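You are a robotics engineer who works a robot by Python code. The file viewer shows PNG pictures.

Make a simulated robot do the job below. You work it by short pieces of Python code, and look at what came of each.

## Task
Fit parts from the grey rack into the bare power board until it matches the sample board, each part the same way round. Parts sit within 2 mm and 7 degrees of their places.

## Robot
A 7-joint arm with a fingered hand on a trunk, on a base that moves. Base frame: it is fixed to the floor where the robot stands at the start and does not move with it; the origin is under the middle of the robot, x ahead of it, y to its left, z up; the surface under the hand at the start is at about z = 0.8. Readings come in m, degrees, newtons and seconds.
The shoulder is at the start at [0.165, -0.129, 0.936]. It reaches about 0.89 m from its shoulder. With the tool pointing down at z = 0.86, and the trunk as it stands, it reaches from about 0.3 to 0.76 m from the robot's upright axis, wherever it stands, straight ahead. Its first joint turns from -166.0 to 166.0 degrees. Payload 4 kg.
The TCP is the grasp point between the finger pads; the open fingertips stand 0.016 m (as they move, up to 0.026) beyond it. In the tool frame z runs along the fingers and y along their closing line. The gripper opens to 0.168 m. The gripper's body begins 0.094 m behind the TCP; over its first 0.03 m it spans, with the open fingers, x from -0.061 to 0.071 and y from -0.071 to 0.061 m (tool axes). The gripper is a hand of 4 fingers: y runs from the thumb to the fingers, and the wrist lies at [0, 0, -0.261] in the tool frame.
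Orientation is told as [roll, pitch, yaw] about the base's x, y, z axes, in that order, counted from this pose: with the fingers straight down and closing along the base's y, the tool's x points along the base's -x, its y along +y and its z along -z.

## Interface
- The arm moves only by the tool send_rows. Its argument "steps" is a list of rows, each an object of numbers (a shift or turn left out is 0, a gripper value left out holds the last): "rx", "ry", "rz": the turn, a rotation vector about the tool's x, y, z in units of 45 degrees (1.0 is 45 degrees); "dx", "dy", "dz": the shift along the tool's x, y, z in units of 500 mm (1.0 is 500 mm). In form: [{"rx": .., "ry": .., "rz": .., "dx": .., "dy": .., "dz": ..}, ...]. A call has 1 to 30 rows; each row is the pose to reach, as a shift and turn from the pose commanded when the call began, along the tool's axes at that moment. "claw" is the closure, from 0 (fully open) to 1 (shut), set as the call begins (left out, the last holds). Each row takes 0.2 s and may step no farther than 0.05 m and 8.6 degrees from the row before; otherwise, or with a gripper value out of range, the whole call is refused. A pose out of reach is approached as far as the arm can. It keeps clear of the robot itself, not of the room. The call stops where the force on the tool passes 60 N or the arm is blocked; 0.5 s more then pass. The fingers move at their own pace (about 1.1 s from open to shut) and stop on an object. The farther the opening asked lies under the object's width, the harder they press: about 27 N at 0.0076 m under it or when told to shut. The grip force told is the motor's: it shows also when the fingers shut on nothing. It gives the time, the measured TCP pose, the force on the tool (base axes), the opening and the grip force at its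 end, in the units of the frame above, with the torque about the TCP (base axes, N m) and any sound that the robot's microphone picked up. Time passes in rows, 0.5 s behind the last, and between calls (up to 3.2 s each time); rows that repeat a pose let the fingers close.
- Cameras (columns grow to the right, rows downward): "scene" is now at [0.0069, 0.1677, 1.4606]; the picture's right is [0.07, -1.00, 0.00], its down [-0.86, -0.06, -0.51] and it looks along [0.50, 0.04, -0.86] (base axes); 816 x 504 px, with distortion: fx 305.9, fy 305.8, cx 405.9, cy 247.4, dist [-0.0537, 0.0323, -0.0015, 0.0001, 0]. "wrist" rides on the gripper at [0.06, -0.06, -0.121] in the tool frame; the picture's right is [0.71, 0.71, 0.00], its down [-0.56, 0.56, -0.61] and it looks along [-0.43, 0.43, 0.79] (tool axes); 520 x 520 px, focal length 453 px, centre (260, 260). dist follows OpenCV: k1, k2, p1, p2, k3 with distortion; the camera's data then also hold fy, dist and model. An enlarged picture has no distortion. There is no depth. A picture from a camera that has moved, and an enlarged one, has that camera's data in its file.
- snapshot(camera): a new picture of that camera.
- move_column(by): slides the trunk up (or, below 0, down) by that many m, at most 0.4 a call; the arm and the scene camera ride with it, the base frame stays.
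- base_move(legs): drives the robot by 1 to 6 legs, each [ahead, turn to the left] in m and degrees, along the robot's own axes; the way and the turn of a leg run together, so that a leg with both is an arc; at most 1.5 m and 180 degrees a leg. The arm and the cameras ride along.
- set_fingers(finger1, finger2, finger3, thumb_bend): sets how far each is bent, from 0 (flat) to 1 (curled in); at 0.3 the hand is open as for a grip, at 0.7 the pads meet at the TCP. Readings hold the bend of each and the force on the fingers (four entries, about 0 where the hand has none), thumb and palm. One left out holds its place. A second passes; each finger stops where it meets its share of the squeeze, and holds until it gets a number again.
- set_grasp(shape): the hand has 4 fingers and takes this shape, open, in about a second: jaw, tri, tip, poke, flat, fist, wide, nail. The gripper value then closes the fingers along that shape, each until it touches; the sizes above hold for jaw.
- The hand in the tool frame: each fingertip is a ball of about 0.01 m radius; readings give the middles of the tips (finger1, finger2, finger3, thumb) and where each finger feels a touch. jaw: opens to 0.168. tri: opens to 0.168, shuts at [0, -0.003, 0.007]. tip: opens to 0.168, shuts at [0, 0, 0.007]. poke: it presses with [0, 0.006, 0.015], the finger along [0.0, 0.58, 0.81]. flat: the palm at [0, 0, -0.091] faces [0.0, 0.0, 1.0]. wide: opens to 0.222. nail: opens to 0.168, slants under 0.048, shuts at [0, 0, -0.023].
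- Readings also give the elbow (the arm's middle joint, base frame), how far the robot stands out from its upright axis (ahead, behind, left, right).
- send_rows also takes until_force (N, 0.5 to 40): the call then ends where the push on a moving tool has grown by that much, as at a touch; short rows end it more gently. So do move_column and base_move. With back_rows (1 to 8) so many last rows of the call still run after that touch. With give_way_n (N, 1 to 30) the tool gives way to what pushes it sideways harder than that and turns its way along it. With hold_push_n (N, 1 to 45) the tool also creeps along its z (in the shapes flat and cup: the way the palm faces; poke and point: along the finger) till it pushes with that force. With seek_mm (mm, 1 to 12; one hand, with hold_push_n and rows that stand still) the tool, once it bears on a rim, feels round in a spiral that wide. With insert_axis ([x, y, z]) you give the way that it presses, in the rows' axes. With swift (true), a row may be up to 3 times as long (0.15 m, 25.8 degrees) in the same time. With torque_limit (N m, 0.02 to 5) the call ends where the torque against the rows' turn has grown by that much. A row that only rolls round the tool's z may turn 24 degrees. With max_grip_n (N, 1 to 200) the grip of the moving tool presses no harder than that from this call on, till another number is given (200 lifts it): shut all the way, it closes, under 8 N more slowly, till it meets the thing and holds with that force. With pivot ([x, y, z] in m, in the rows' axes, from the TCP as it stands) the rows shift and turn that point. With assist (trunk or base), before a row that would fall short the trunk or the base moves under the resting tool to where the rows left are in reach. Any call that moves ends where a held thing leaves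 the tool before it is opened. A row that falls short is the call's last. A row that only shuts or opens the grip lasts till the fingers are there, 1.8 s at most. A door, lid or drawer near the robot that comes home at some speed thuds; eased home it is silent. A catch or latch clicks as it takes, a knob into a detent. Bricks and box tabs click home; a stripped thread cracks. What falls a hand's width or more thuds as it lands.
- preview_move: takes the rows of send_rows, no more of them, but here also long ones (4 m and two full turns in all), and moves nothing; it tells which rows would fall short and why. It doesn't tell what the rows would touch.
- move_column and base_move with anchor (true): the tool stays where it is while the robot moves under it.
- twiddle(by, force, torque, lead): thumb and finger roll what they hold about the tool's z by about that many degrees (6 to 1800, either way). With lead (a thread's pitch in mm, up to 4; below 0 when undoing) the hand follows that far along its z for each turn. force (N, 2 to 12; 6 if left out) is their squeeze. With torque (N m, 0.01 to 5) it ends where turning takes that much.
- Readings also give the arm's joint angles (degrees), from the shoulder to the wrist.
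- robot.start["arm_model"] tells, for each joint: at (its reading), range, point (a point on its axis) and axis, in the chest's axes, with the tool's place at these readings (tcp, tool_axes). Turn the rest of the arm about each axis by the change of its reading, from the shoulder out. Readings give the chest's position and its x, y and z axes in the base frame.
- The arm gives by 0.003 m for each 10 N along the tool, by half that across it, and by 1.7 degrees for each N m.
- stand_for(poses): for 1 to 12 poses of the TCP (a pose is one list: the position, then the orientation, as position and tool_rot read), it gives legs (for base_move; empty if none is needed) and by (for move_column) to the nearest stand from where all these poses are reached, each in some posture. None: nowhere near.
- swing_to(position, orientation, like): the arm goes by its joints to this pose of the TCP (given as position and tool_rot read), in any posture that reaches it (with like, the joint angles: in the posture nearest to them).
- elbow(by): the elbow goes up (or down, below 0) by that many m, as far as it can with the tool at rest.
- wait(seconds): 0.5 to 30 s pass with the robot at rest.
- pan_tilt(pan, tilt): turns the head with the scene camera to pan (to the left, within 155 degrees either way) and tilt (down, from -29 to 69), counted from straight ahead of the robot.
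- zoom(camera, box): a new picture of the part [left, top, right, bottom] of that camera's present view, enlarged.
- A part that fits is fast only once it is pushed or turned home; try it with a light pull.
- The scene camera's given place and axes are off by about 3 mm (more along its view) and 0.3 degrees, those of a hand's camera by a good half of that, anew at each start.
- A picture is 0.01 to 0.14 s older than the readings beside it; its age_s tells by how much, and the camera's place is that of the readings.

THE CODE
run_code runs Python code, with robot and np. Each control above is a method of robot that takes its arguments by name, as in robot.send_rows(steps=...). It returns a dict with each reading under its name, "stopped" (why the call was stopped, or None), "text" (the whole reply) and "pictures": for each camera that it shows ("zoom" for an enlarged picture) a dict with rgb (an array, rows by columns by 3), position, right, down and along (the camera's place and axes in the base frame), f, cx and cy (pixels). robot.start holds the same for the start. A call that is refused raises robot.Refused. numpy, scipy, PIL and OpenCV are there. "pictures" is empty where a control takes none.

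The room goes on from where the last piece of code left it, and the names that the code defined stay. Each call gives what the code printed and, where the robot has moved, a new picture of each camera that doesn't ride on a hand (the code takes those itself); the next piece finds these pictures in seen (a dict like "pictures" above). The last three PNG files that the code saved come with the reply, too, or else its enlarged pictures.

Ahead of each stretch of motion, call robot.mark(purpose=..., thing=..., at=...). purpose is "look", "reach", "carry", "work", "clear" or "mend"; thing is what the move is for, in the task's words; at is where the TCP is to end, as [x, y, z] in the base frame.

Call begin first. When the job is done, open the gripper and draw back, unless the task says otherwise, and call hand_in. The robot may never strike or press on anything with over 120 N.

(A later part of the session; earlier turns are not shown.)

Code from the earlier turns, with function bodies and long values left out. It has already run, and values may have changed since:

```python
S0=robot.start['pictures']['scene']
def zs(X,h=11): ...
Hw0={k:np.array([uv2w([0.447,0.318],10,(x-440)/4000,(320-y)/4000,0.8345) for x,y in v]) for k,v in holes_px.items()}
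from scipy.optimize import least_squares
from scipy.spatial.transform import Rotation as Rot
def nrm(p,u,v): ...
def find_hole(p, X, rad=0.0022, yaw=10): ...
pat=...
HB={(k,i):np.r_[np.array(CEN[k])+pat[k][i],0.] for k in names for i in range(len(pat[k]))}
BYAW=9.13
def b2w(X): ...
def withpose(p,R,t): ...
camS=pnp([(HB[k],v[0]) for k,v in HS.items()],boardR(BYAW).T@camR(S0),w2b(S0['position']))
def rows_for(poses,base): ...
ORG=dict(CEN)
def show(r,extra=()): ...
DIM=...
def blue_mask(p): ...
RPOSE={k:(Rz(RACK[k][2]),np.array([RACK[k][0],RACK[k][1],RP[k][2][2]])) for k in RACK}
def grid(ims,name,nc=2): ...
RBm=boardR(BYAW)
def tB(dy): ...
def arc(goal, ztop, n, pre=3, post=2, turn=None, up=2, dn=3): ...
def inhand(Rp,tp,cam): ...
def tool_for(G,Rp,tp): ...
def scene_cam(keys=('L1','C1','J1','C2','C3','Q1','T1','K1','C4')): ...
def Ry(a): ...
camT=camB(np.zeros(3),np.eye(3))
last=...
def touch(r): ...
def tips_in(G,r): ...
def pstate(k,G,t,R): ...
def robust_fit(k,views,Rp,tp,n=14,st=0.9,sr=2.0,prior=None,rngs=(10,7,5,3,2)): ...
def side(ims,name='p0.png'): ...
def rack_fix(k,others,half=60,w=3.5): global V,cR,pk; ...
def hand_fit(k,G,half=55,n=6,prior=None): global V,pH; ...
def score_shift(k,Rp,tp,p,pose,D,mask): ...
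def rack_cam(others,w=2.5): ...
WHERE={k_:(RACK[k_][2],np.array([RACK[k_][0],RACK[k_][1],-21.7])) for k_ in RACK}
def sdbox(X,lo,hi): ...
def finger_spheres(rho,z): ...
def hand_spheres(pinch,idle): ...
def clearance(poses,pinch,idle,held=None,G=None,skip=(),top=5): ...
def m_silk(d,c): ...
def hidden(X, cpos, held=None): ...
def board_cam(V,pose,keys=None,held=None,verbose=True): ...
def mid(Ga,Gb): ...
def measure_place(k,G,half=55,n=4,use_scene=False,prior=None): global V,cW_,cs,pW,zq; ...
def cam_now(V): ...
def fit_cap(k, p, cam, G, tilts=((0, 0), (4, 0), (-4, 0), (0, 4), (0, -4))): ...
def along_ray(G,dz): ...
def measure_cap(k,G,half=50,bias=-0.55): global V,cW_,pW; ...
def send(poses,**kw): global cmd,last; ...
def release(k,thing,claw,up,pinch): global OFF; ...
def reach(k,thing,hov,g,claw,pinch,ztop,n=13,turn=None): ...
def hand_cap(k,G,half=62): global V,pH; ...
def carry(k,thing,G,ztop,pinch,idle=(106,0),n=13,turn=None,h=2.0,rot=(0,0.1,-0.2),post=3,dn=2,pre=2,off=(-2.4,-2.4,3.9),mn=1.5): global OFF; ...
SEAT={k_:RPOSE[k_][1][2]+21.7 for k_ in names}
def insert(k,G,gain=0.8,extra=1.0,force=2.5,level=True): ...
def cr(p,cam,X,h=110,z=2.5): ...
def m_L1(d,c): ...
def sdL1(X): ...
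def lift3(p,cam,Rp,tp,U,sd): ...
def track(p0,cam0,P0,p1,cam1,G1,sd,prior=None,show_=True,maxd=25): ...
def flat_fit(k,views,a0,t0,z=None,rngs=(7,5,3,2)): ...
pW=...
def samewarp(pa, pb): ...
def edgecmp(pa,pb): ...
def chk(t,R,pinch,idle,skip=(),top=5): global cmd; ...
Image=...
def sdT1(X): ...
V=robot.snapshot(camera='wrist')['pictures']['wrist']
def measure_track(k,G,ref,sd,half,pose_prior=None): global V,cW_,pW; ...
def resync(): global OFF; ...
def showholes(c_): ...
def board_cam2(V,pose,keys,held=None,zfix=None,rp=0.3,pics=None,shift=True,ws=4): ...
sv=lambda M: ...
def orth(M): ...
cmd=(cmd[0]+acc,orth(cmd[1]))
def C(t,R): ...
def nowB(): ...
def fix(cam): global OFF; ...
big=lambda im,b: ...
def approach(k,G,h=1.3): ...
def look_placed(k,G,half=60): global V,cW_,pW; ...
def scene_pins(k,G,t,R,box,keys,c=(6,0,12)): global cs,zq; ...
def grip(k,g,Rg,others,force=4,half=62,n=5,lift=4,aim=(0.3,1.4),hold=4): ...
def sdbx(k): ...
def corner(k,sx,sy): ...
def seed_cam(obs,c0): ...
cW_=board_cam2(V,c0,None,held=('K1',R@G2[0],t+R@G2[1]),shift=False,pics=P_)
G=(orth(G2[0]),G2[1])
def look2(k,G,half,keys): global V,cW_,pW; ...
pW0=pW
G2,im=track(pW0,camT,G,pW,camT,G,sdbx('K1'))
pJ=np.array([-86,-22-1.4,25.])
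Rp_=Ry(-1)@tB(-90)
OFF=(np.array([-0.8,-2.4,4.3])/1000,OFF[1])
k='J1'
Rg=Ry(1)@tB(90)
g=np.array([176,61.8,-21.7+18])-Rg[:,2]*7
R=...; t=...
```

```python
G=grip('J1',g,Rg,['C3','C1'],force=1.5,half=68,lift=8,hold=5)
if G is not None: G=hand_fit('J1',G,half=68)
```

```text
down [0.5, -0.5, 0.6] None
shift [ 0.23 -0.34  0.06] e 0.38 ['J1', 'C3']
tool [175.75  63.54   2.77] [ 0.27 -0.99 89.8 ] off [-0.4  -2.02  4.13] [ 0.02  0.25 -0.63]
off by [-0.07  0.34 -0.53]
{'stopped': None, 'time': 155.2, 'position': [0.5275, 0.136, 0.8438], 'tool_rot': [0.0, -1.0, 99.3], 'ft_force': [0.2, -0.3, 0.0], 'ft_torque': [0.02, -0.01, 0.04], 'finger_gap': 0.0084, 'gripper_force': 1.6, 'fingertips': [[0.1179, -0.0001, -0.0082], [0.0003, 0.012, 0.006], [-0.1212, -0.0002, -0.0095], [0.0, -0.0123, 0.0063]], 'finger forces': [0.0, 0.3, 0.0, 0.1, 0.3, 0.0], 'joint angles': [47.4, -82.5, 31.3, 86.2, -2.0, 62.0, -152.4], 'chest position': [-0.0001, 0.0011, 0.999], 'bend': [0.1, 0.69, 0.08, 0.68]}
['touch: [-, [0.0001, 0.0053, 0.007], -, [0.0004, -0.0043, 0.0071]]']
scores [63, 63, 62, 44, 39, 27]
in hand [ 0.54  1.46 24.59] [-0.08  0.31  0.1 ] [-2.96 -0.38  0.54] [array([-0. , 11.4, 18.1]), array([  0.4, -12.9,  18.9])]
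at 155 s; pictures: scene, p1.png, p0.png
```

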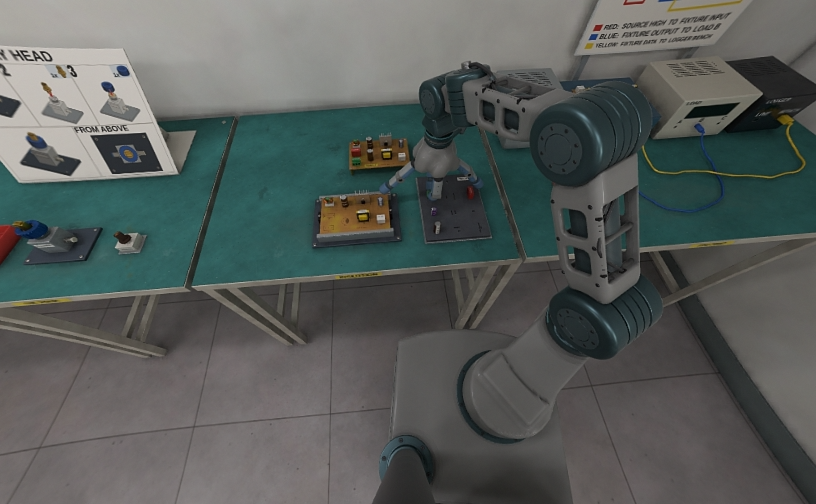

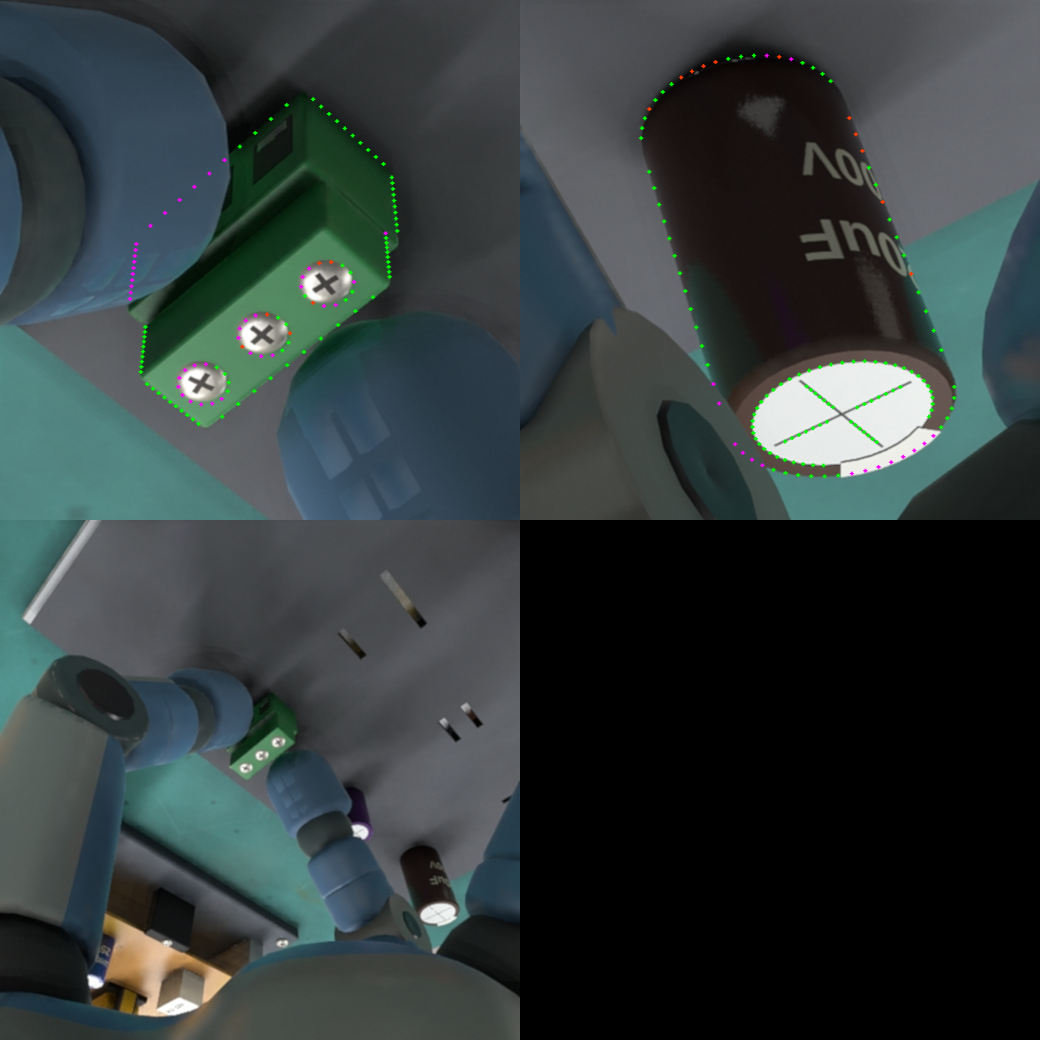

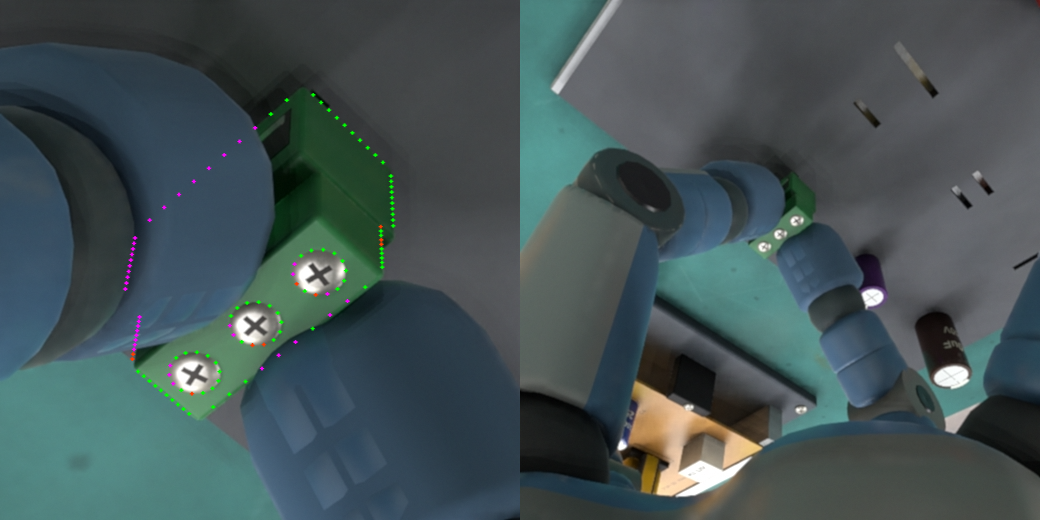

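```python
def sdJ1(X):
    d=DIM['J1'];Y=X.reshape(-1,3)
    return np.minimum(sdbox(Y,[-d['a'],-d['b'],0],[d['a'],d['b'],d['h']]),sdbox(Y,[-d['a'],d['y0'],0],[d['a'],d['y1'],d['H']+0.15])).reshape(X.shape[:-1])
Rp0,tp0,ims=flat_fit('J1',[(pk,cR)],180,RPOSE['J1'][1],z=True); print('before',inhand(Rp0,tp0,cR)[1].round(2))
Ga=robust_fit('J1',[(pk,camT)],*inhand(Rp0,tp0,cR),n=3,st=0.3,sr=1); print('mono before',Ga[1].round(2),np.degrees(Rot.from_matrix(Ga[0]@inhand(Rp0,tp0,cR)[0].T).as_rotvec()).round(2))
refJ=(pk,cR,(Rp0,tp0))
G2,im=track(*refJ,pH,camT,G,sdJ1)
print(G2[1].round(2),(G2[1]-G[1]).round(2),np.degrees(Rot.from_matrix(G2[0]@G[0].T).as_rotvec()).round(2),tips_in(G2,last))
def carry(k,thing,G,ztop,pinch,idle=(106,0),n=13,turn=None,h=2.0,rot=(0,0.1,-0.2),post=3,dn=2,pre=2,off=(-2.4,-2.4,3.9),mn=1.5,**kw):
    global OFF
    old=OFF; OFF=(np.array(off)/1000,Rot.from_rotvec(np.radians(rot)).as_matrix())
    t,R=tool_for(G,np.eye(3),np.r_[ORG[k],4.5+SEAT[k]+h])
    poses=arc(C(t,R),b2w([0,0,ztop])[2]-OFF[0][2],n,pre=pre,post=post,up=2,dn=dn,turn=turn)
    poses[-1:]=[(poses[-1][0]+[0,0,0.001],poses[-1][1]),poses[-1]]
    m=clearance(poses[1:],pinch,idle,k,G); pv=robot.preview_move(steps=rows_for(poses,cmd))
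    if m<mn or 'every row' not in pv['text']: print(pv['text']); OFF=old; return False
    robot.mark(purpose='carry',thing=thing,at=list(map(float,b2w(t-[0,0,4.5+h]))))
    r=send(poses,**kw); show(r,('bend',)); touch(r); return r['stopped'] is None
if np.linalg.norm(G2[1]-G[1])<1.2: G=(orth(G2[0]),G2[1])
ok=carry('J1','terminal block J1',G,64,11.5,idle=(110,-2),n=24,turn=-180,pre=2,post=3,h=2.5,off=(-2.3,-2.2,4.2),claw=1.0,max_grip_n=3)
if ok:
    print(((np.array(last['position'])-cmd[0])*1000).round(1))
    t,R=look_placed('J1',G,68); grid(board_cam.ims,'p1.png',3)
    zq=zs(b2w([-86,-22,8]),8)
    side([edgecmp(pH,pW),V['rgb'],zq['rgb']])
```

```text
J1 [175.99  61.99 -21.72] 179.76 score 62.06542984360877
before [ 0.67  1.44 24.48]
scores [64, 63, 63]
mono before [ 0.61  1.43 24.57] [ 0.18 -0.14  0.17]
n 25 median err 0.24
[ 0.09  2.08 25.07] [-0.45  0.62  0.49] [-0.03 -0.36  0.01] [array([-0.3, 10.8, 18.6]), array([  0.1, -13.5,  19.4])]
clearance [(('part', 'T1'), (9.0, 16)), (('f1', 'C1'), (10.2, 0)), (('f3', 'K1'), (10.7, 28)), (('f3', 'T1'), (11.1, 28)), (('part', 'railN'), (12.1, 28))]
{'stopped': None, 'time': 161.4, 'position': [0.4043, 0.3821, 0.8637], 'tool_rot': [-2.6, -0.1, -80.4], 'ft_force': [0.0, -0.1, -0.3], 'ft_torque': [-0.03, 0.01, 0.01], 'finger_gap': 0.0069, 'gripper_force': 2.8, 'fingertips': [[0.1106, 0.0007, -0.003], [0.0003, 0.0102, 0.0046], [-0.112, -0.0005, -0.0028], [0.0006, -0.0097, 0.0053]], 'finger forces': [0.1, 0.3, 0.0, 0.0, 0.4, 0.0], 'joint angles': [11.2, -75.4, 34.8, 76.0, -6.3, 70.7, 60.4], 'chest position': [0.0007, 0.0004, 0.9983], 'bend': [0.16, 0.7, 0.16, 0.68]}
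[]
[-0.5 -1.8  1.1]
board: holes 3 lines {'C1': 22, 'J1': 16, 'C3': 28, 'Q1': 19, 'T1': 6} cost 0.89 tool [-85.93 -21.71  32.95] [ -2.48  -0.08 -89.58]
tool [-85.93 -21.71  32.95] [ -2.48  -0.08 -89.58] off [-1.12 -2.09  5.02] [ 0.2  -0.12 -0.1 ]
J1 body [0.01 1.29 7.81] tilt/yaw [0.25 0.17 0.1 ] pin errors [[-0.01, 1.29, 3.33], [-0.01, 1.3, 3.31], [-0.01, 1.32, 3.29]]
at 161 s; pictures: scene, p1.png, p0.png
```

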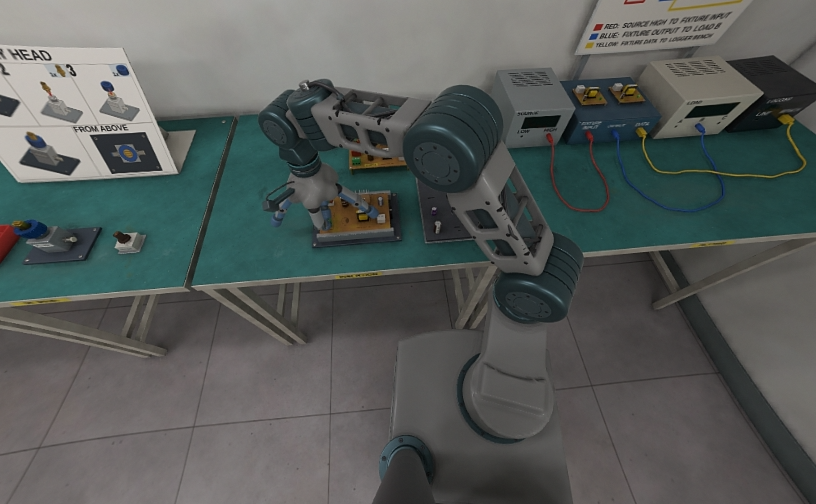

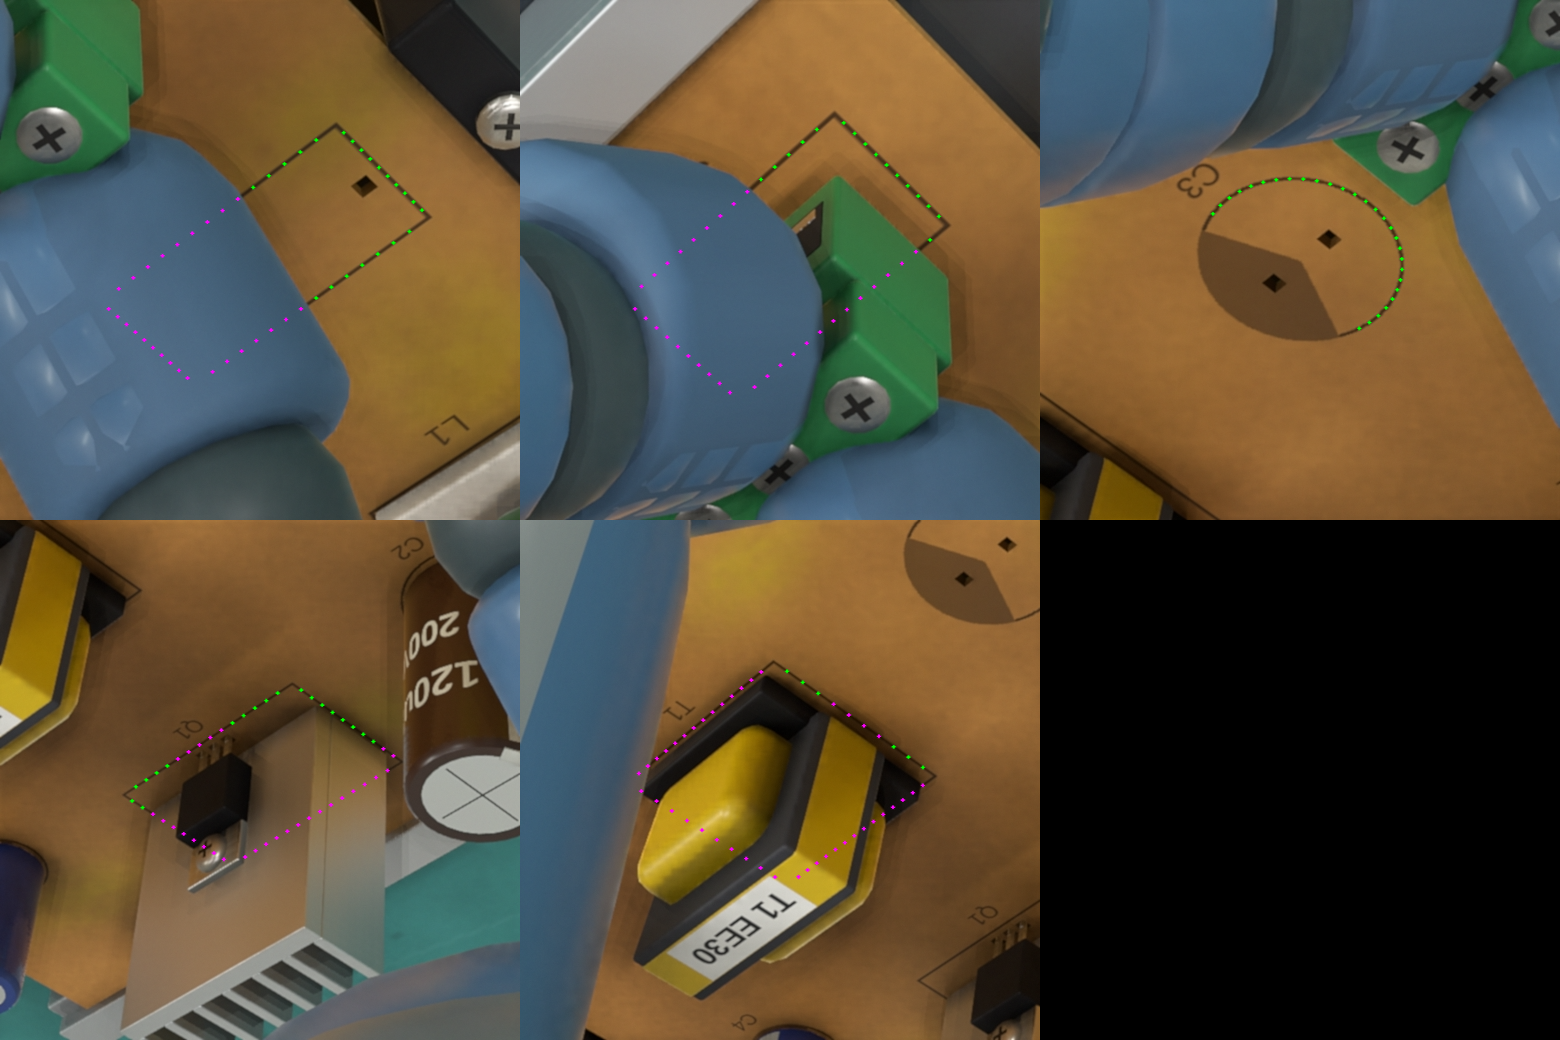

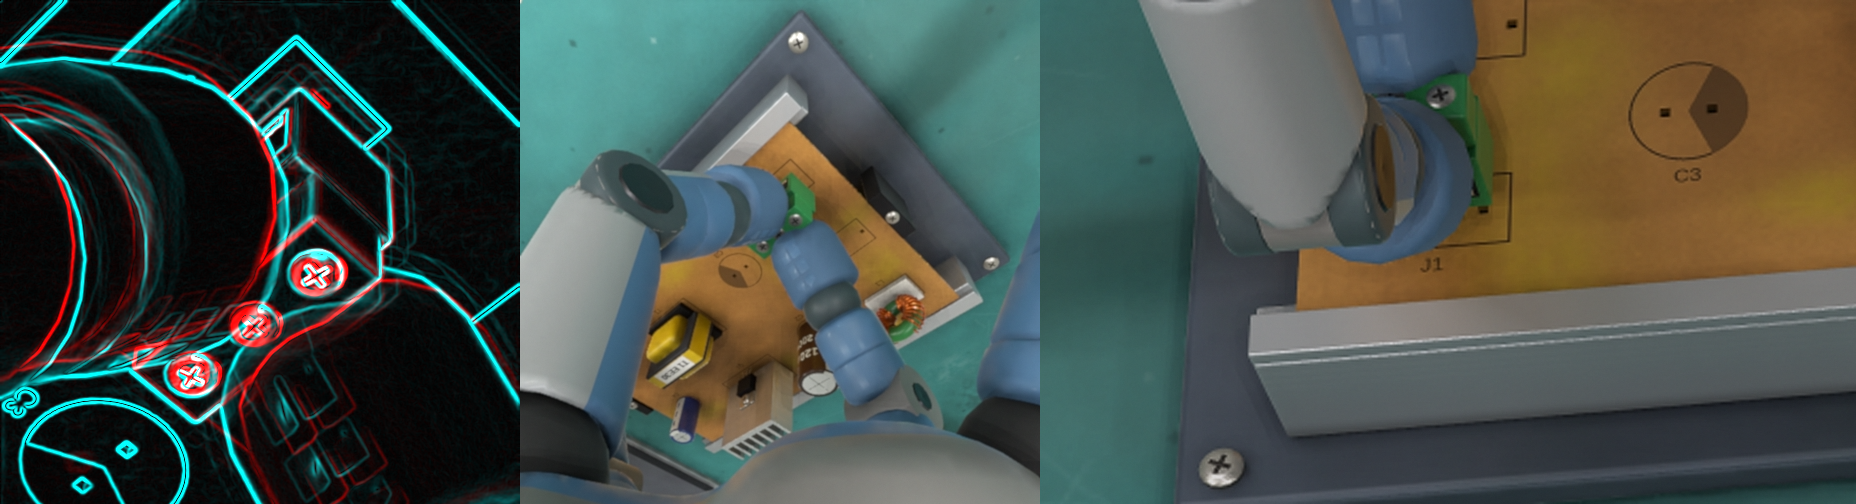

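```python
G2,im=track(pH,camT,G,pW,camT,G,sdJ1); print('track',(G2[1]-G[1]).round(2),np.degrees(Rot.from_matrix(G2[0]@G[0].T).as_rotvec()).round(2)); pstate('J1',G2,t,R)
Gc=robust_fit('J1',[(pW,camT)],*G,n=6,st=0.4,sr=1); print('edges',Gc[1].round(2),(Gc[1]-G[1]).round(2),tips_in(Gc,last)); pstate('J1',Gc[:2],t,R)
cs=scene_cam(('C1','C3','J1')); zq=zs(b2w([-82,-22,14]),7); blue_mask(zq); zq['mask'][:,:405]=True
Rp,tp,ims=robust_fit('J1',[(pW,cW_),(zq,cs)],R@Gc[0],t+R@Gc[1],n=6,st=0.4,sr=0.8); Gd=inhand(Rp,tp,cW_); print('both',Gd[1].round(2)); pstate('J1',Gd,t,R)
Image.fromarray(np.hstack([big(zq['rgb'],(370,110,520,360)),big(ims[1],(370,110,520,360))])).save('p1.png'); side([im,Gc[2][0],ims[0]])
```

```text
n 16 median err 0.53
track [-0.82  0.29  0.22] [-0.68 -0.83  0.22]
J1 body [0.83 1.57 7.58] tilt/yaw [ 0.93 -0.67 -0.08] pin errors [[0.88, 1.65, 3.0], [0.88, 1.64, 3.09], [0.88, 1.63, 3.17]]
scores [56, 56, 56, 56, 56, 28]
edges [ 0.34  1.43 24.23] [ 0.24 -0.65 -0.84] [array([-0.2,  9.9, 19.1]), array([ -0.5, -10. ,  19.5])]
J1 body [-0.23  0.67  8.68] tilt/yaw [0.84 0.55 0.42] pin errors [[-0.28, 0.68, 4.25], [-0.28, 0.74, 4.18], [-0.28, 0.79, 4.11]]
scene holes 3 [  71.4385 -450.335   606.1338] 1.2230438813412974e-09
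scores [80, 80, 80, 80, 80, 46]
both [ 0.28  1.55 24.39]
J1 body [-0.17  0.79  8.52] tilt/yaw [0.96 0.62 0.51] pin errors [[-0.22, 0.8, 4.1], [-0.22, 0.86, 4.02], [-0.22, 0.93, 3.94]]
at 161 s; pictures: p1.png, p0.png
```

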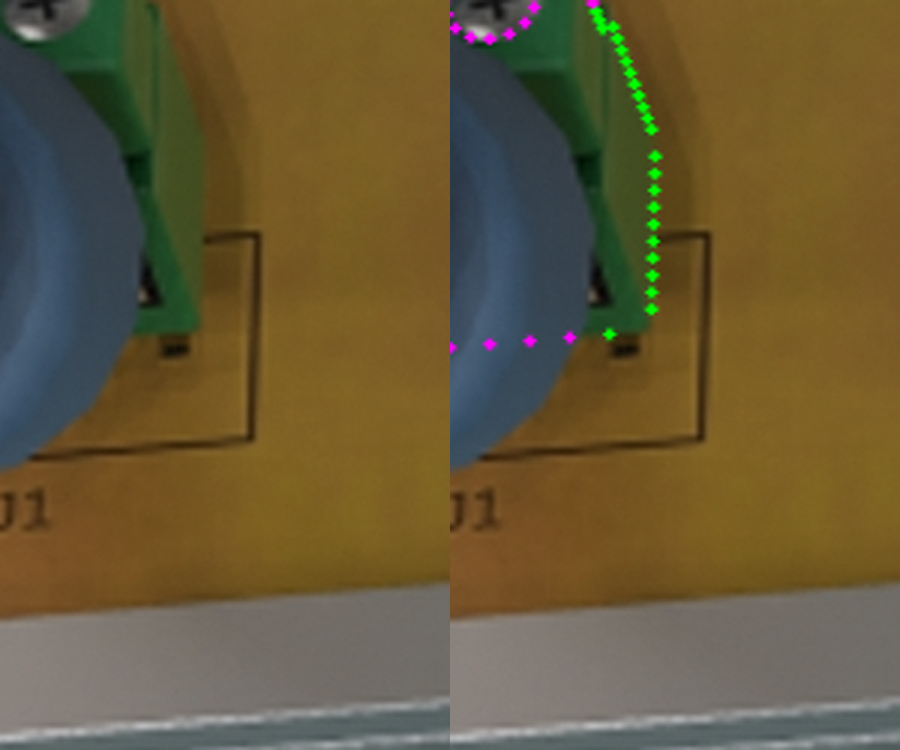

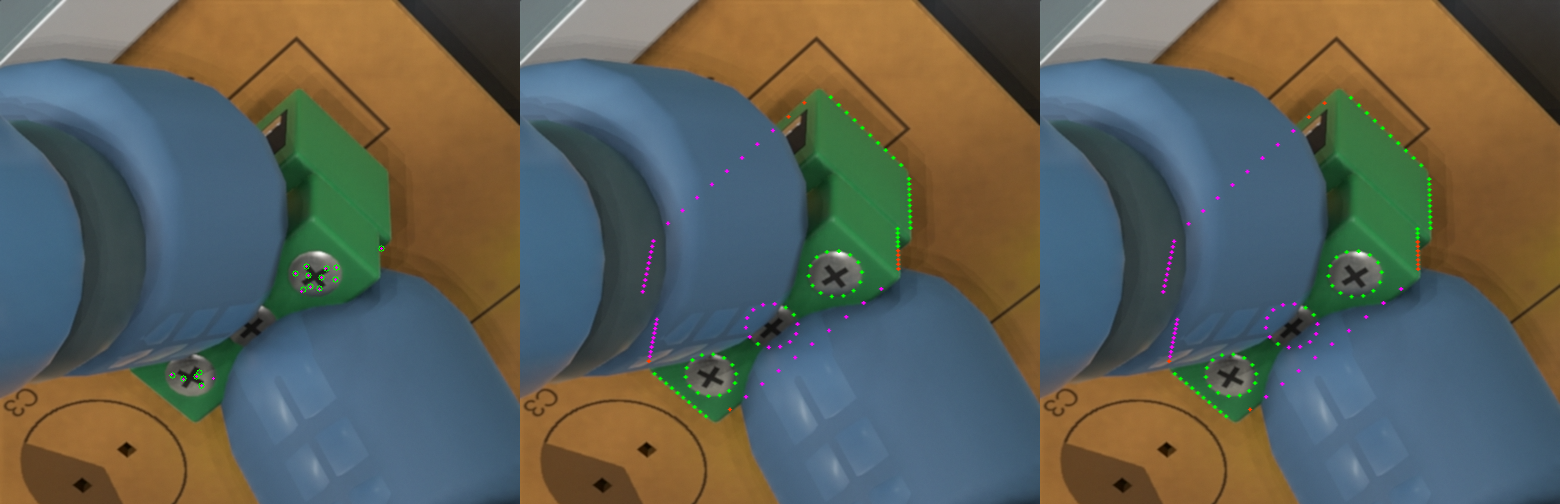

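```python
G=(orth(Gd[0]),Gd[1])
def scene_cam2(keys):
    # rotation and a small shift only, from the last full fit
    sn=robot.snapshot(camera='scene')['pictures']['scene']
    c0=(CS_REF[0],CS_REF[1]+RBm.T@(sn['position']-CS_REF[2])*1000); c=c0
    pics={k:zs(Hw0[k].mean(0),11) for k in keys}
    for rad in (0.0025,0.0008):
        o=[]
        for k,p in pics.items():
            q=withpose(p,RBm@c[0],b2w(c[1]))
            for i in range(len(pat[k])):
                a=find_hole(q,b2w(HB[k,i]),rad,BYAW)
                if a is not None and 2.0<a[2]<3.2: o.append((HB[k,i],nrm(p,*a[0])))
        X=np.array([a for a,b in o]);nn=np.array([b for a,b in o])
        un=lambda x:(Rot.from_rotvec(x[:3]).as_matrix()@c0[0],c0[1]+x[3:])
        def f(x):
            R_,t_=un(x);q=(X-t_)@R_; return np.r_[((q[:,:2]/q[:,2:]-nn)*780/0.05).ravel(),np.degrees(x[:3])/0.1,x[3:]/0.7]
        s=least_squares(f,np.zeros(6),x_scale=[1e-4]*3+[.1]*3); c=un(s.x)
    print('scene holes',len(o),c[1].round(1),np.abs(s.fun[:-6]).max()*0.05); return c
CS_REF=(camS[0],camS[1],S0['position'])
approach('J1',G,h=1.2)
pW0=pW; t,R=look2('J1',G,68,['C1','J1','C3','Q1','T1'])
Gc=robust_fit('J1',[(pW,camT)],*G,n=4,st=0.3,sr=0.7); print('edges',Gc[1].round(2),(Gc[1]-G[1]).round(2),tips_in(Gc,last)); pstate('J1',Gc[:2],t,R)
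cs=scene_cam2(('C1','C3')); zq=zs(b2w([-82,-22,10]),7); blue_mask(zq); zq['mask'][:,:405]=True
Rp,tp,ims=robust_fit('J1',[(pW,cW_),(zq,cs)],R@Gc[0],t+R@Gc[1],n=4,st=0.3,sr=0.7); Gd=inhand(Rp,tp,cW_); print('both',Gd[1].round(2)); pstate('J1',Gd,t,R)
Image.fromarray(np.hstack([big(zq['rgb'],(370,110,520,360)),big(ims[1],(370,110,520,360))])).save('p1.png'); side([edgecmp(pW0,pW),ims[0]])
```

```text
{'stopped': None, 'time': 162.3, 'position': [0.4034, 0.3825, 0.8617], 'tool_rot': [-3.7, -0.9, -80.8], 'ft_force': [1.1, -0.2, 0.2], 'ft_torque': [0.03, 0.01, 0.04], 'finger_gap': 0.0069, 'gripper_force': 3.3, 'fingertips': [[0.1106, 0.0007, -0.003], [0.0003, 0.0102, 0.0046], [-0.112, -0.0005, -0.0028], [0.0006, -0.0097, 0.0053]], 'finger forces': [0.0, 0.3, 0.1, 0.1, 0.3, 0.1], 'joint angles': [10.1, -73.8, 35.7, 75.2, -7.8, 71.9, 61.9], 'chest position': [0.0006, 0.0003, 0.9983]}
board: holes 3 lines {'C1': 22, 'J1': 16, 'C3': 28, 'Q1': 18, 'T1': 6} cost 0.85 tool [-85.95 -22.54  29.81] [ -3.58  -0.98 -90.02]
tool [-85.95 -22.54  29.81] [ -3.58  -0.98 -90.02] off [-1.57 -2.24  4.71] [-0.1  -0.02 -0.04]
J1 body [ 0.2  -0.51  5.37] tilt/yaw [-0.14 -0.28  0.05] pin errors [[0.22, -0.53, 0.83], [0.22, -0.53, 0.87], [0.22, -0.52, 0.91]]
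scores [57, 57, 57, 57]
edges [ 0.41  1.34 24.18] [ 0.14 -0.21 -0.21] [array([-0.1,  9.9, 19.1]), array([ -0.4, -10. ,  19.5])]
J1 body [ 0.05 -0.72  5.59] tilt/yaw [-0.43 -0.27 -0.03] pin errors [[0.08, -0.75, 1.05], [0.08, -0.75, 1.09], [0.08, -0.75, 1.12]]
scene holes 3 [  65.2 -450.3  612.7] 0.017101080771229626
scores [84, 84, 84, 84]
both [ 0.44  1.33 24.16]
J1 body [ 0.03 -0.73  5.61] tilt/yaw [-0.44 -0.22 -0.  ] pin errors [[0.05, -0.76, 1.08], [0.05, -0.76, 1.11], [0.05, -0.76, 1.14]]
at 162 s; pictures: scene, p1.png, p0.png
```

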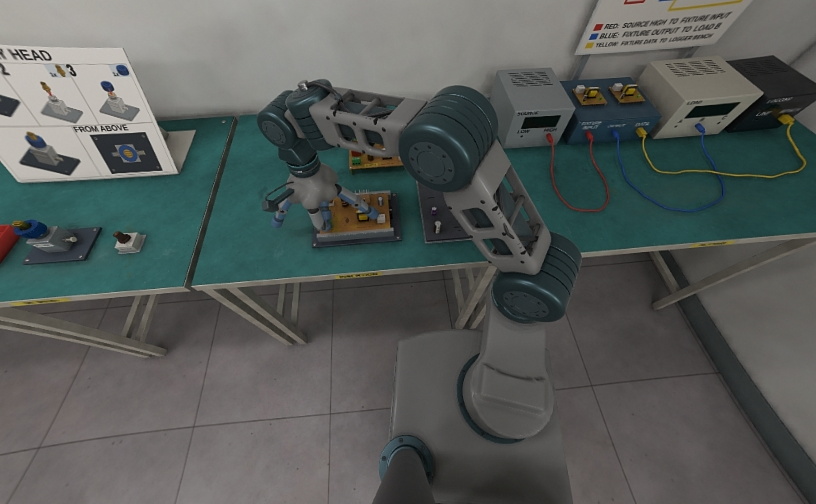

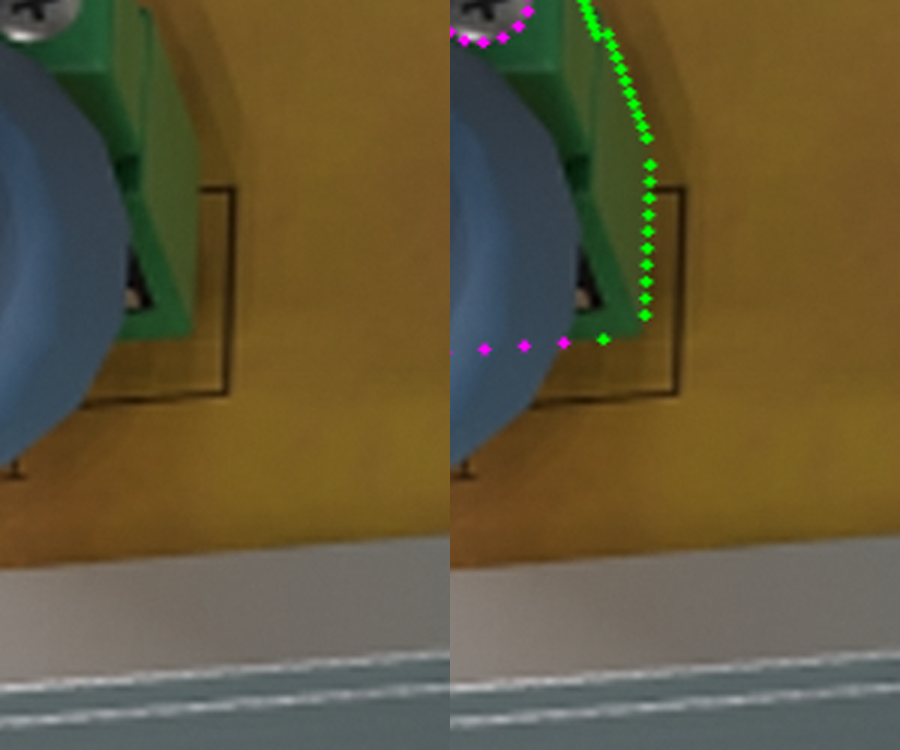

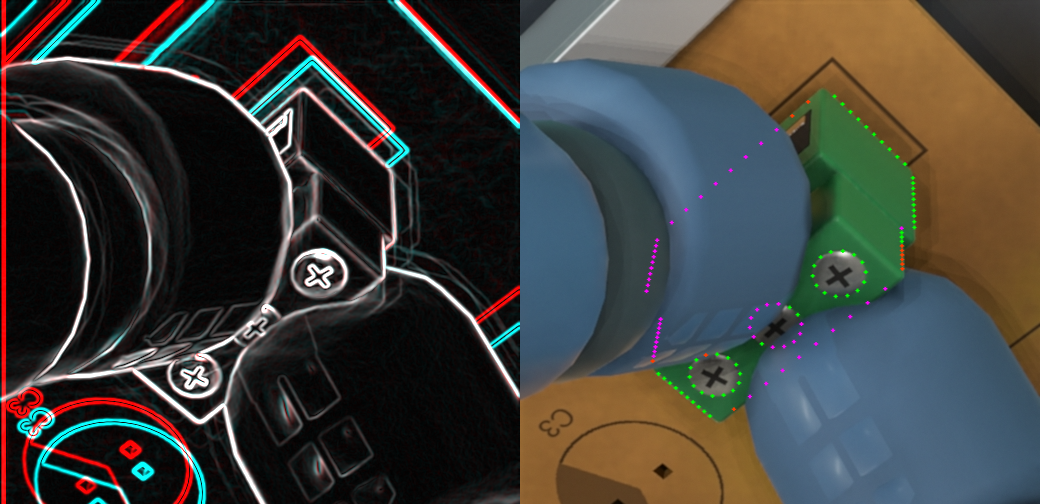

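```python
G=(orth(Gd[0]),0.7*Gd[1]+0.3*G[1])
def insert(k,G,gain=0.8,extra=1.0,force=2.5,level=True):
    t,R=nowB(); Rp=R@G[0];tp=t+R@G[1]; L=4.5+SEAT[k]; tip=tp+Rp@[0,0,-L]; h=tip[2]
    Rw=np.eye(3) if level else Rp
    xy=tip[:2]+gain*(np.array(ORG[k])-tip[:2]); zs_=([h-0.3,h-0.7] if h>1.6 else [h,h-0.25])
    zs_+=[z for z in (1.3,0.6,0,-0.7,-1.7,-2.9,-4.0,-4.5-extra/2,-4.5-extra) if z<zs_[1]-0.2]
    r=send([C(*tool_for(G,Rw,np.r_[xy,z]+Rw@[0,0,L])) for z in zs_],until_force=force); show(r); touch(r); return r
r=insert('J1',G,gain=0.85,extra=0.8,level=False)
pW0=pW; t,R=look2('J1',G,68,['C1','J1','C3','Q1','T1'])
Gc=robust_fit('J1',[(pW,camT)],*G,n=6,st=0.6,sr=1.5); print('edges',Gc[1].round(2),(Gc[1]-G[1]).round(2),tips_in(Gc,last)); pstate('J1',Gc[:2],t,R)
zq=zs(b2w([-82,-22,8]),7)
side([edgecmp(pW0,pW),Gc[2][0],zq['rgb']])
```

```text
{'stopped': None, 'time': 164.5, 'position': [0.4031, 0.3815, 0.8552], 'tool_rot': [-3.7, -0.8, -80.8], 'ft_force': [-0.3, 0.2, 0.7], 'ft_torque': [0.02, 0.03, -0.02], 'finger_gap': 0.0069, 'gripper_force': 3.2, 'fingertips': [[0.1106, 0.0007, -0.003], [0.0003, 0.0102, 0.0046], [-0.112, -0.0005, -0.0028], [0.0006, -0.0097, 0.0053]], 'finger forces': [0.1, 0.5, 0.0, 0.0, 0.4, 0.0], 'joint angles': [10.4, -74.1, 36.2, 75.7, -7.5, 70.9, 61.6], 'chest position': [0.0006, 0.0001, 0.9983]}
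['touch: [-, [-0.0002, 0.0045, 0.0065], -, [0.0005, -0.0049, 0.0065]]']
board: holes 3 lines {'C1': 21, 'J1': 3, 'C3': 28, 'Q1': 18, 'T1': 6} cost 0.71 tool [-85.45 -22.13  23.55] [ -3.56  -0.98 -90.05]
tool [-85.45 -22.13  23.55] [ -3.56  -0.98 -90.05] off [-1.66 -2.84  4.81] [-0.1  -0.03 -0.07]
J1 body [ 0.57 -0.25 -0.72] tilt/yaw [-0.43 -0.22 -0.03] pin errors [[0.59, -0.28, -5.25], [0.59, -0.28, -5.22], [0.59, -0.28, -5.19]]
scores [58, 58, 52, 52, 52, 26]
edges [ 0.5   1.88 23.82] [ 0.11  0.49 -0.41] [array([-0. ,  9.9, 18.5]), array([ -0.4, -10. ,  19.4])]
J1 body [ 0.46  0.27 -0.34] tilt/yaw [ 1.24 -0.25  0.11] pin errors [[0.48, 0.35, -4.88], [0.48, 0.37, -4.84], [0.48, 0.38, -4.81]]
at 165 s; pictures: scene, p0.png
```

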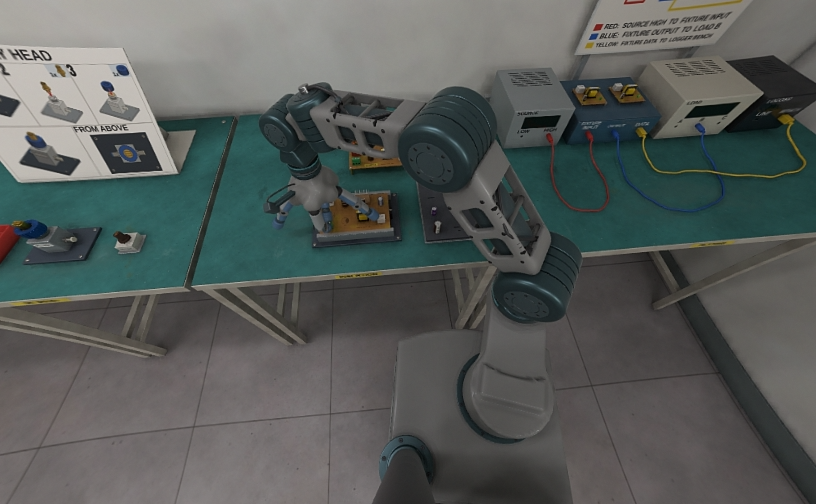

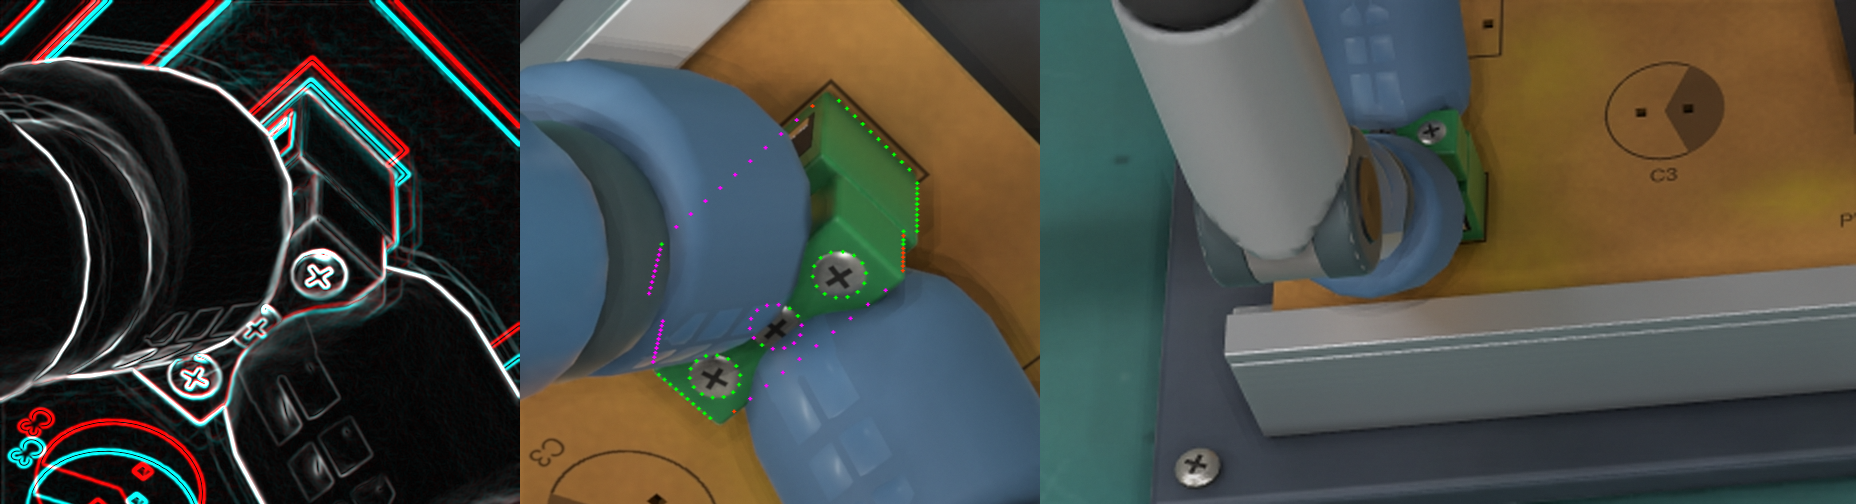

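```python
WHERE['J1']=(0,np.r_[ORG['J1'],0.])
bh=15.5
gC=np.array([280,62-1.4,-21.7+bh+7]); a=chk(gC,tB(-90),26,(124,-12)); b=chk(gC,tB(-90),20.4,(106,0.5),skip=('C1',))
pC=np.array([-86-1.4,14,bh+7.]); c=chk(pC,tB(-180),20.4,(106,0.5)); d=chk(pC,tB(-180),25,(124,-12))
if min(a,b,c,d)>1:
    release('J1','terminal block J1',0.905,24,17)
    OFF=(np.array([-2.0,-2.4,4.3])/1000,OFF[1])
    k='C1'; Rg=tB(-90); g=np.array([280,62,-21.7+bh+7])
    if reach(k,'film capacitor C1',(g+[0,-1.4,25],Rg),g,0.798,26,58,n=15):
        print(((np.array(last['position'])-cmd[0])*1000).round(1))
        t,R=rack_fix(k,['C3'],half=70)
        zq=zs(b2w([-22,15,10]),50); Image.fromarray(zq['rgb']).save('p1.png')
```

```text
clearance [(('f2', 'C1'), (1.6, 0)), (('th', 'C1'), (4.4, 0)), (('f2', 'foam'), (5.5, 0)), (('th', 'foam'), (5.5, 0)), (('f2', 'table'), (15.5, 0))]
clearance [(('f2', 'foam'), (5.5, 0)), (('th', 'foam'), (5.5, 0)), (('f1', 'foam'), (12.0, 0)), (('f2', 'table'), (15.5, 0)), (('th', 'table'), (15.5, 0))]
clearance [(('th', 'clampL'), (3.5, 0)), (('f2', 'board'), (5.5, 0)), (('th', 'board'), (5.6, 0)), (('f2', 'C2'), (12.7, 0)), (('f2', 'J1'), (21.0, 0))]
clearance [(('th', 'clampL'), (3.5, 0)), (('f2', 'board'), (5.5, 0)), (('th', 'board'), (6.8, 0)), (('f2', 'C2'), (10.9, 0)), (('f2', 'J1'), (22.4, 0))]
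[]
released [-0.5, 0.2, 0.4] 0.0163 None
clearance [(('f2', 'C1'), (12.4, 16)), (('f2', 'Q1'), (12.5, 5)), (('th', 'C1'), (14.0, 16)), (('f2', 'J1'), (17.8, 0)), (('f2', 'T1'), (18.2, 3))]
{'stopped': None, 'time': 170.1, 'position': [0.5434, 0.0356, 0.8559], 'tool_rot': [-0.1, -0.1, -80.8], 'ft_force': [-0.5, 0.2, -0.3], 'ft_torque': [-0.02, 0.04, 0.01], 'finger_gap': 0.0339, 'gripper_force': 0.0, 'fingertips': [[0.1241, -0.0001, -0.0116], [-0.0007, 0.0268, 0.0069], [-0.1236, 0.0001, -0.0122], [-0.0005, -0.0266, 0.0067]], 'finger forces': [0.1, 0.0, 0.0, 0.0, 0.1, 0.1], 'joint angles': [49.2, -72.5, 24.3, 94.7, 0.1, 61.1, 14.0], 'chest position': [0.0001, 0.0007, 1.0002]}
[-1.6 -0.4 -0.3]
shift [0.55 0.06 0.34] e 0.05 ['C1']
tool [279.37  60.65  25.27] [  0.1   -0.19 -89.98] off [-2.05 -1.77  3.77] [-0.27 -0.16 -0.05]
at 170 s; pictures: scene, p0.png, p1.png
```

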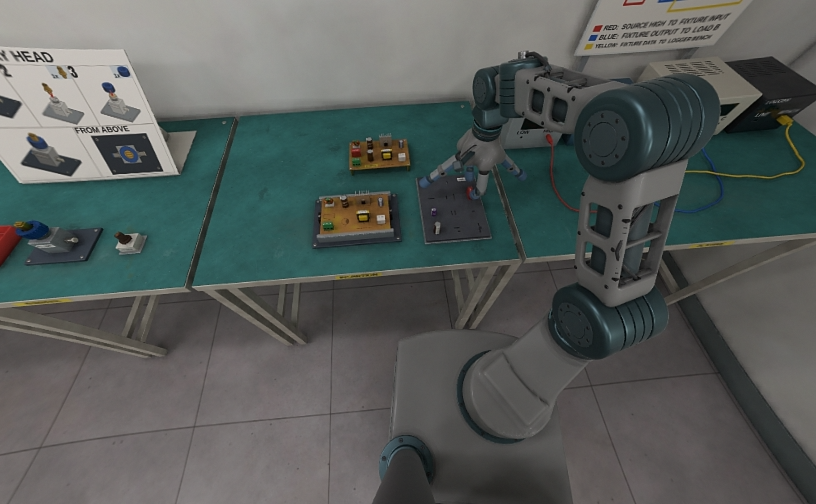

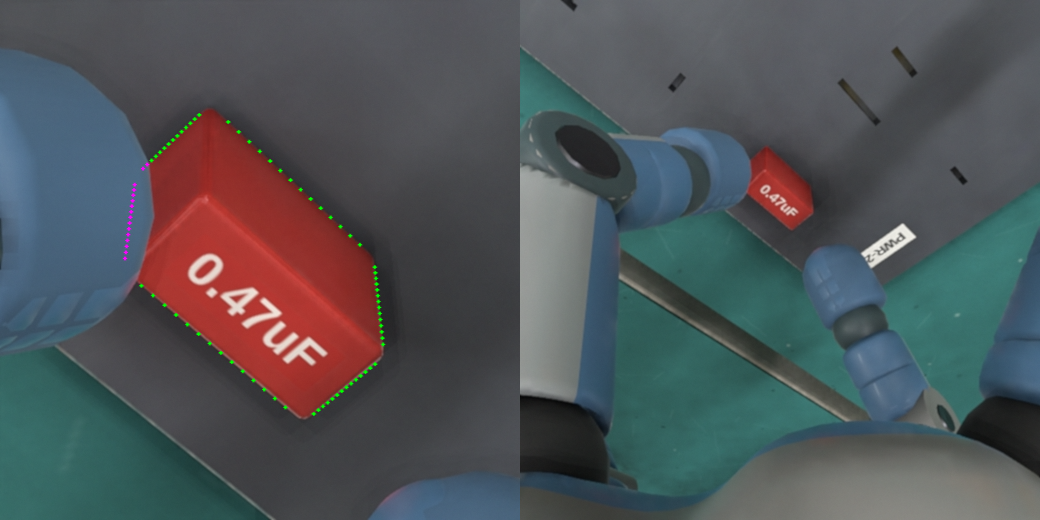

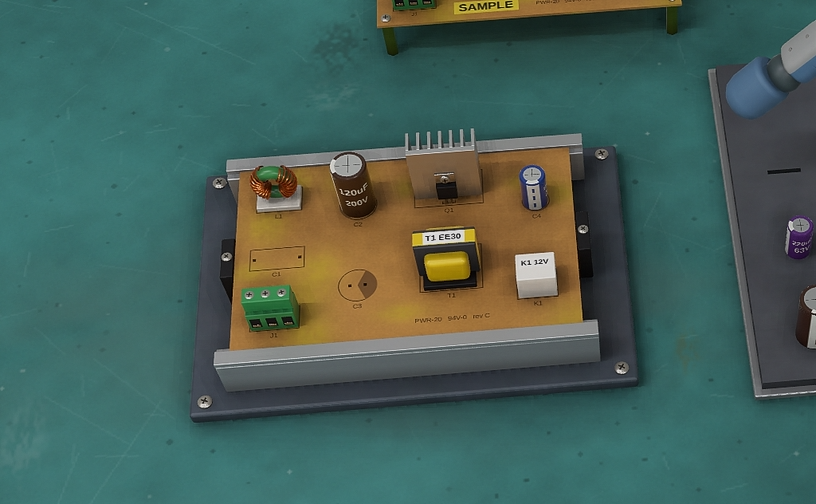

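```python
G=grip('C1',g,Rg,['C3'],force=4,half=78,lift=5,hold=4,aim=(0.3,1.2))
if G is not None:
    G=hand_fit('C1',G,half=78)
    Rp0,tp0,ims=flat_fit('C1',[(pk,cR)],90,RPOSE['C1'][1],z=True); print('before',inhand(Rp0,tp0,cR)[1].round(2))
    refC=(pk,cR,(Rp0,tp0))
    G2,im=track(*refC,pH,camT,G,sdbx('C1'))
    print(G2[1].round(2),(G2[1]-G[1]).round(2),np.degrees(Rot.from_matrix(G2[0]@G[0].T).as_rotvec()).round(2),tips_in(G2,last))
```

```text
down [-0.4, -0.2, 0.1] None
shift [-1.13  0.07 -0.58] e 0.09 ['C1']
tool [281.28  60.72   1.52] [ -0.02  -0.25 -90.04] off [-1.97 -2.76  4.49] [-0.52 -0.18 -0.09]
off by [ 0.98 -0.08  0.72]
{'stopped': None, 'time': 173.8, 'position': [0.5432, 0.0353, 0.8386], 'tool_rot': [0.0, -0.1, -80.8], 'ft_force': [-0.2, -0.7, -0.5], 'ft_torque': [-0.01, -0.04, -0.02], 'finger_gap': 0.0206, 'gripper_force': 4.4, 'fingertips': [[0.1075, 0.0001, -0.0001], [0.0002, 0.021, 0.0071], [-0.114, 0.0003, -0.0042], [-0.0002, -0.0202, 0.0067]], 'finger forces': [0.0, 4.3, 0.0, 0.1, 4.4, 0.0], 'joint angles': [49.4, -72.5, 25.9, 96.2, 0.1, 57.9, 13.9], 'chest position': [0.0001, 0.0007, 1.0002], 'bend': [0.2, 0.65, 0.13, 0.65]}
['touch: [-, [-0.0002, 0.013, 0.0064], -, [0.0003, -0.0128, 0.0064]]']
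scores [39, 39, 39, 39, 38, 31]
in hand [ 0.62  1.16 23.04] [ 0.03 -0.06  0.35] [0.95 0.54 0.25] [array([19.6, -0.1, 16.3]), array([-21.6,  -0.7,  16. ])]
C1 [280.    62.   -21.17] 90.0 score 80.70879427675035
before [ 1.38  1.29 22.68]
n 26 median err 0.03
[ 0.77  0.96 22.5 ] [ 0.14 -0.2  -0.54] [-1.05 -0.52 -0.52] [array([20.1, -0.6, 15.4]), array([-21.1,  -0.8,  15.9])]
at 174 s; pictures: scene, p1.png, p0.png
```

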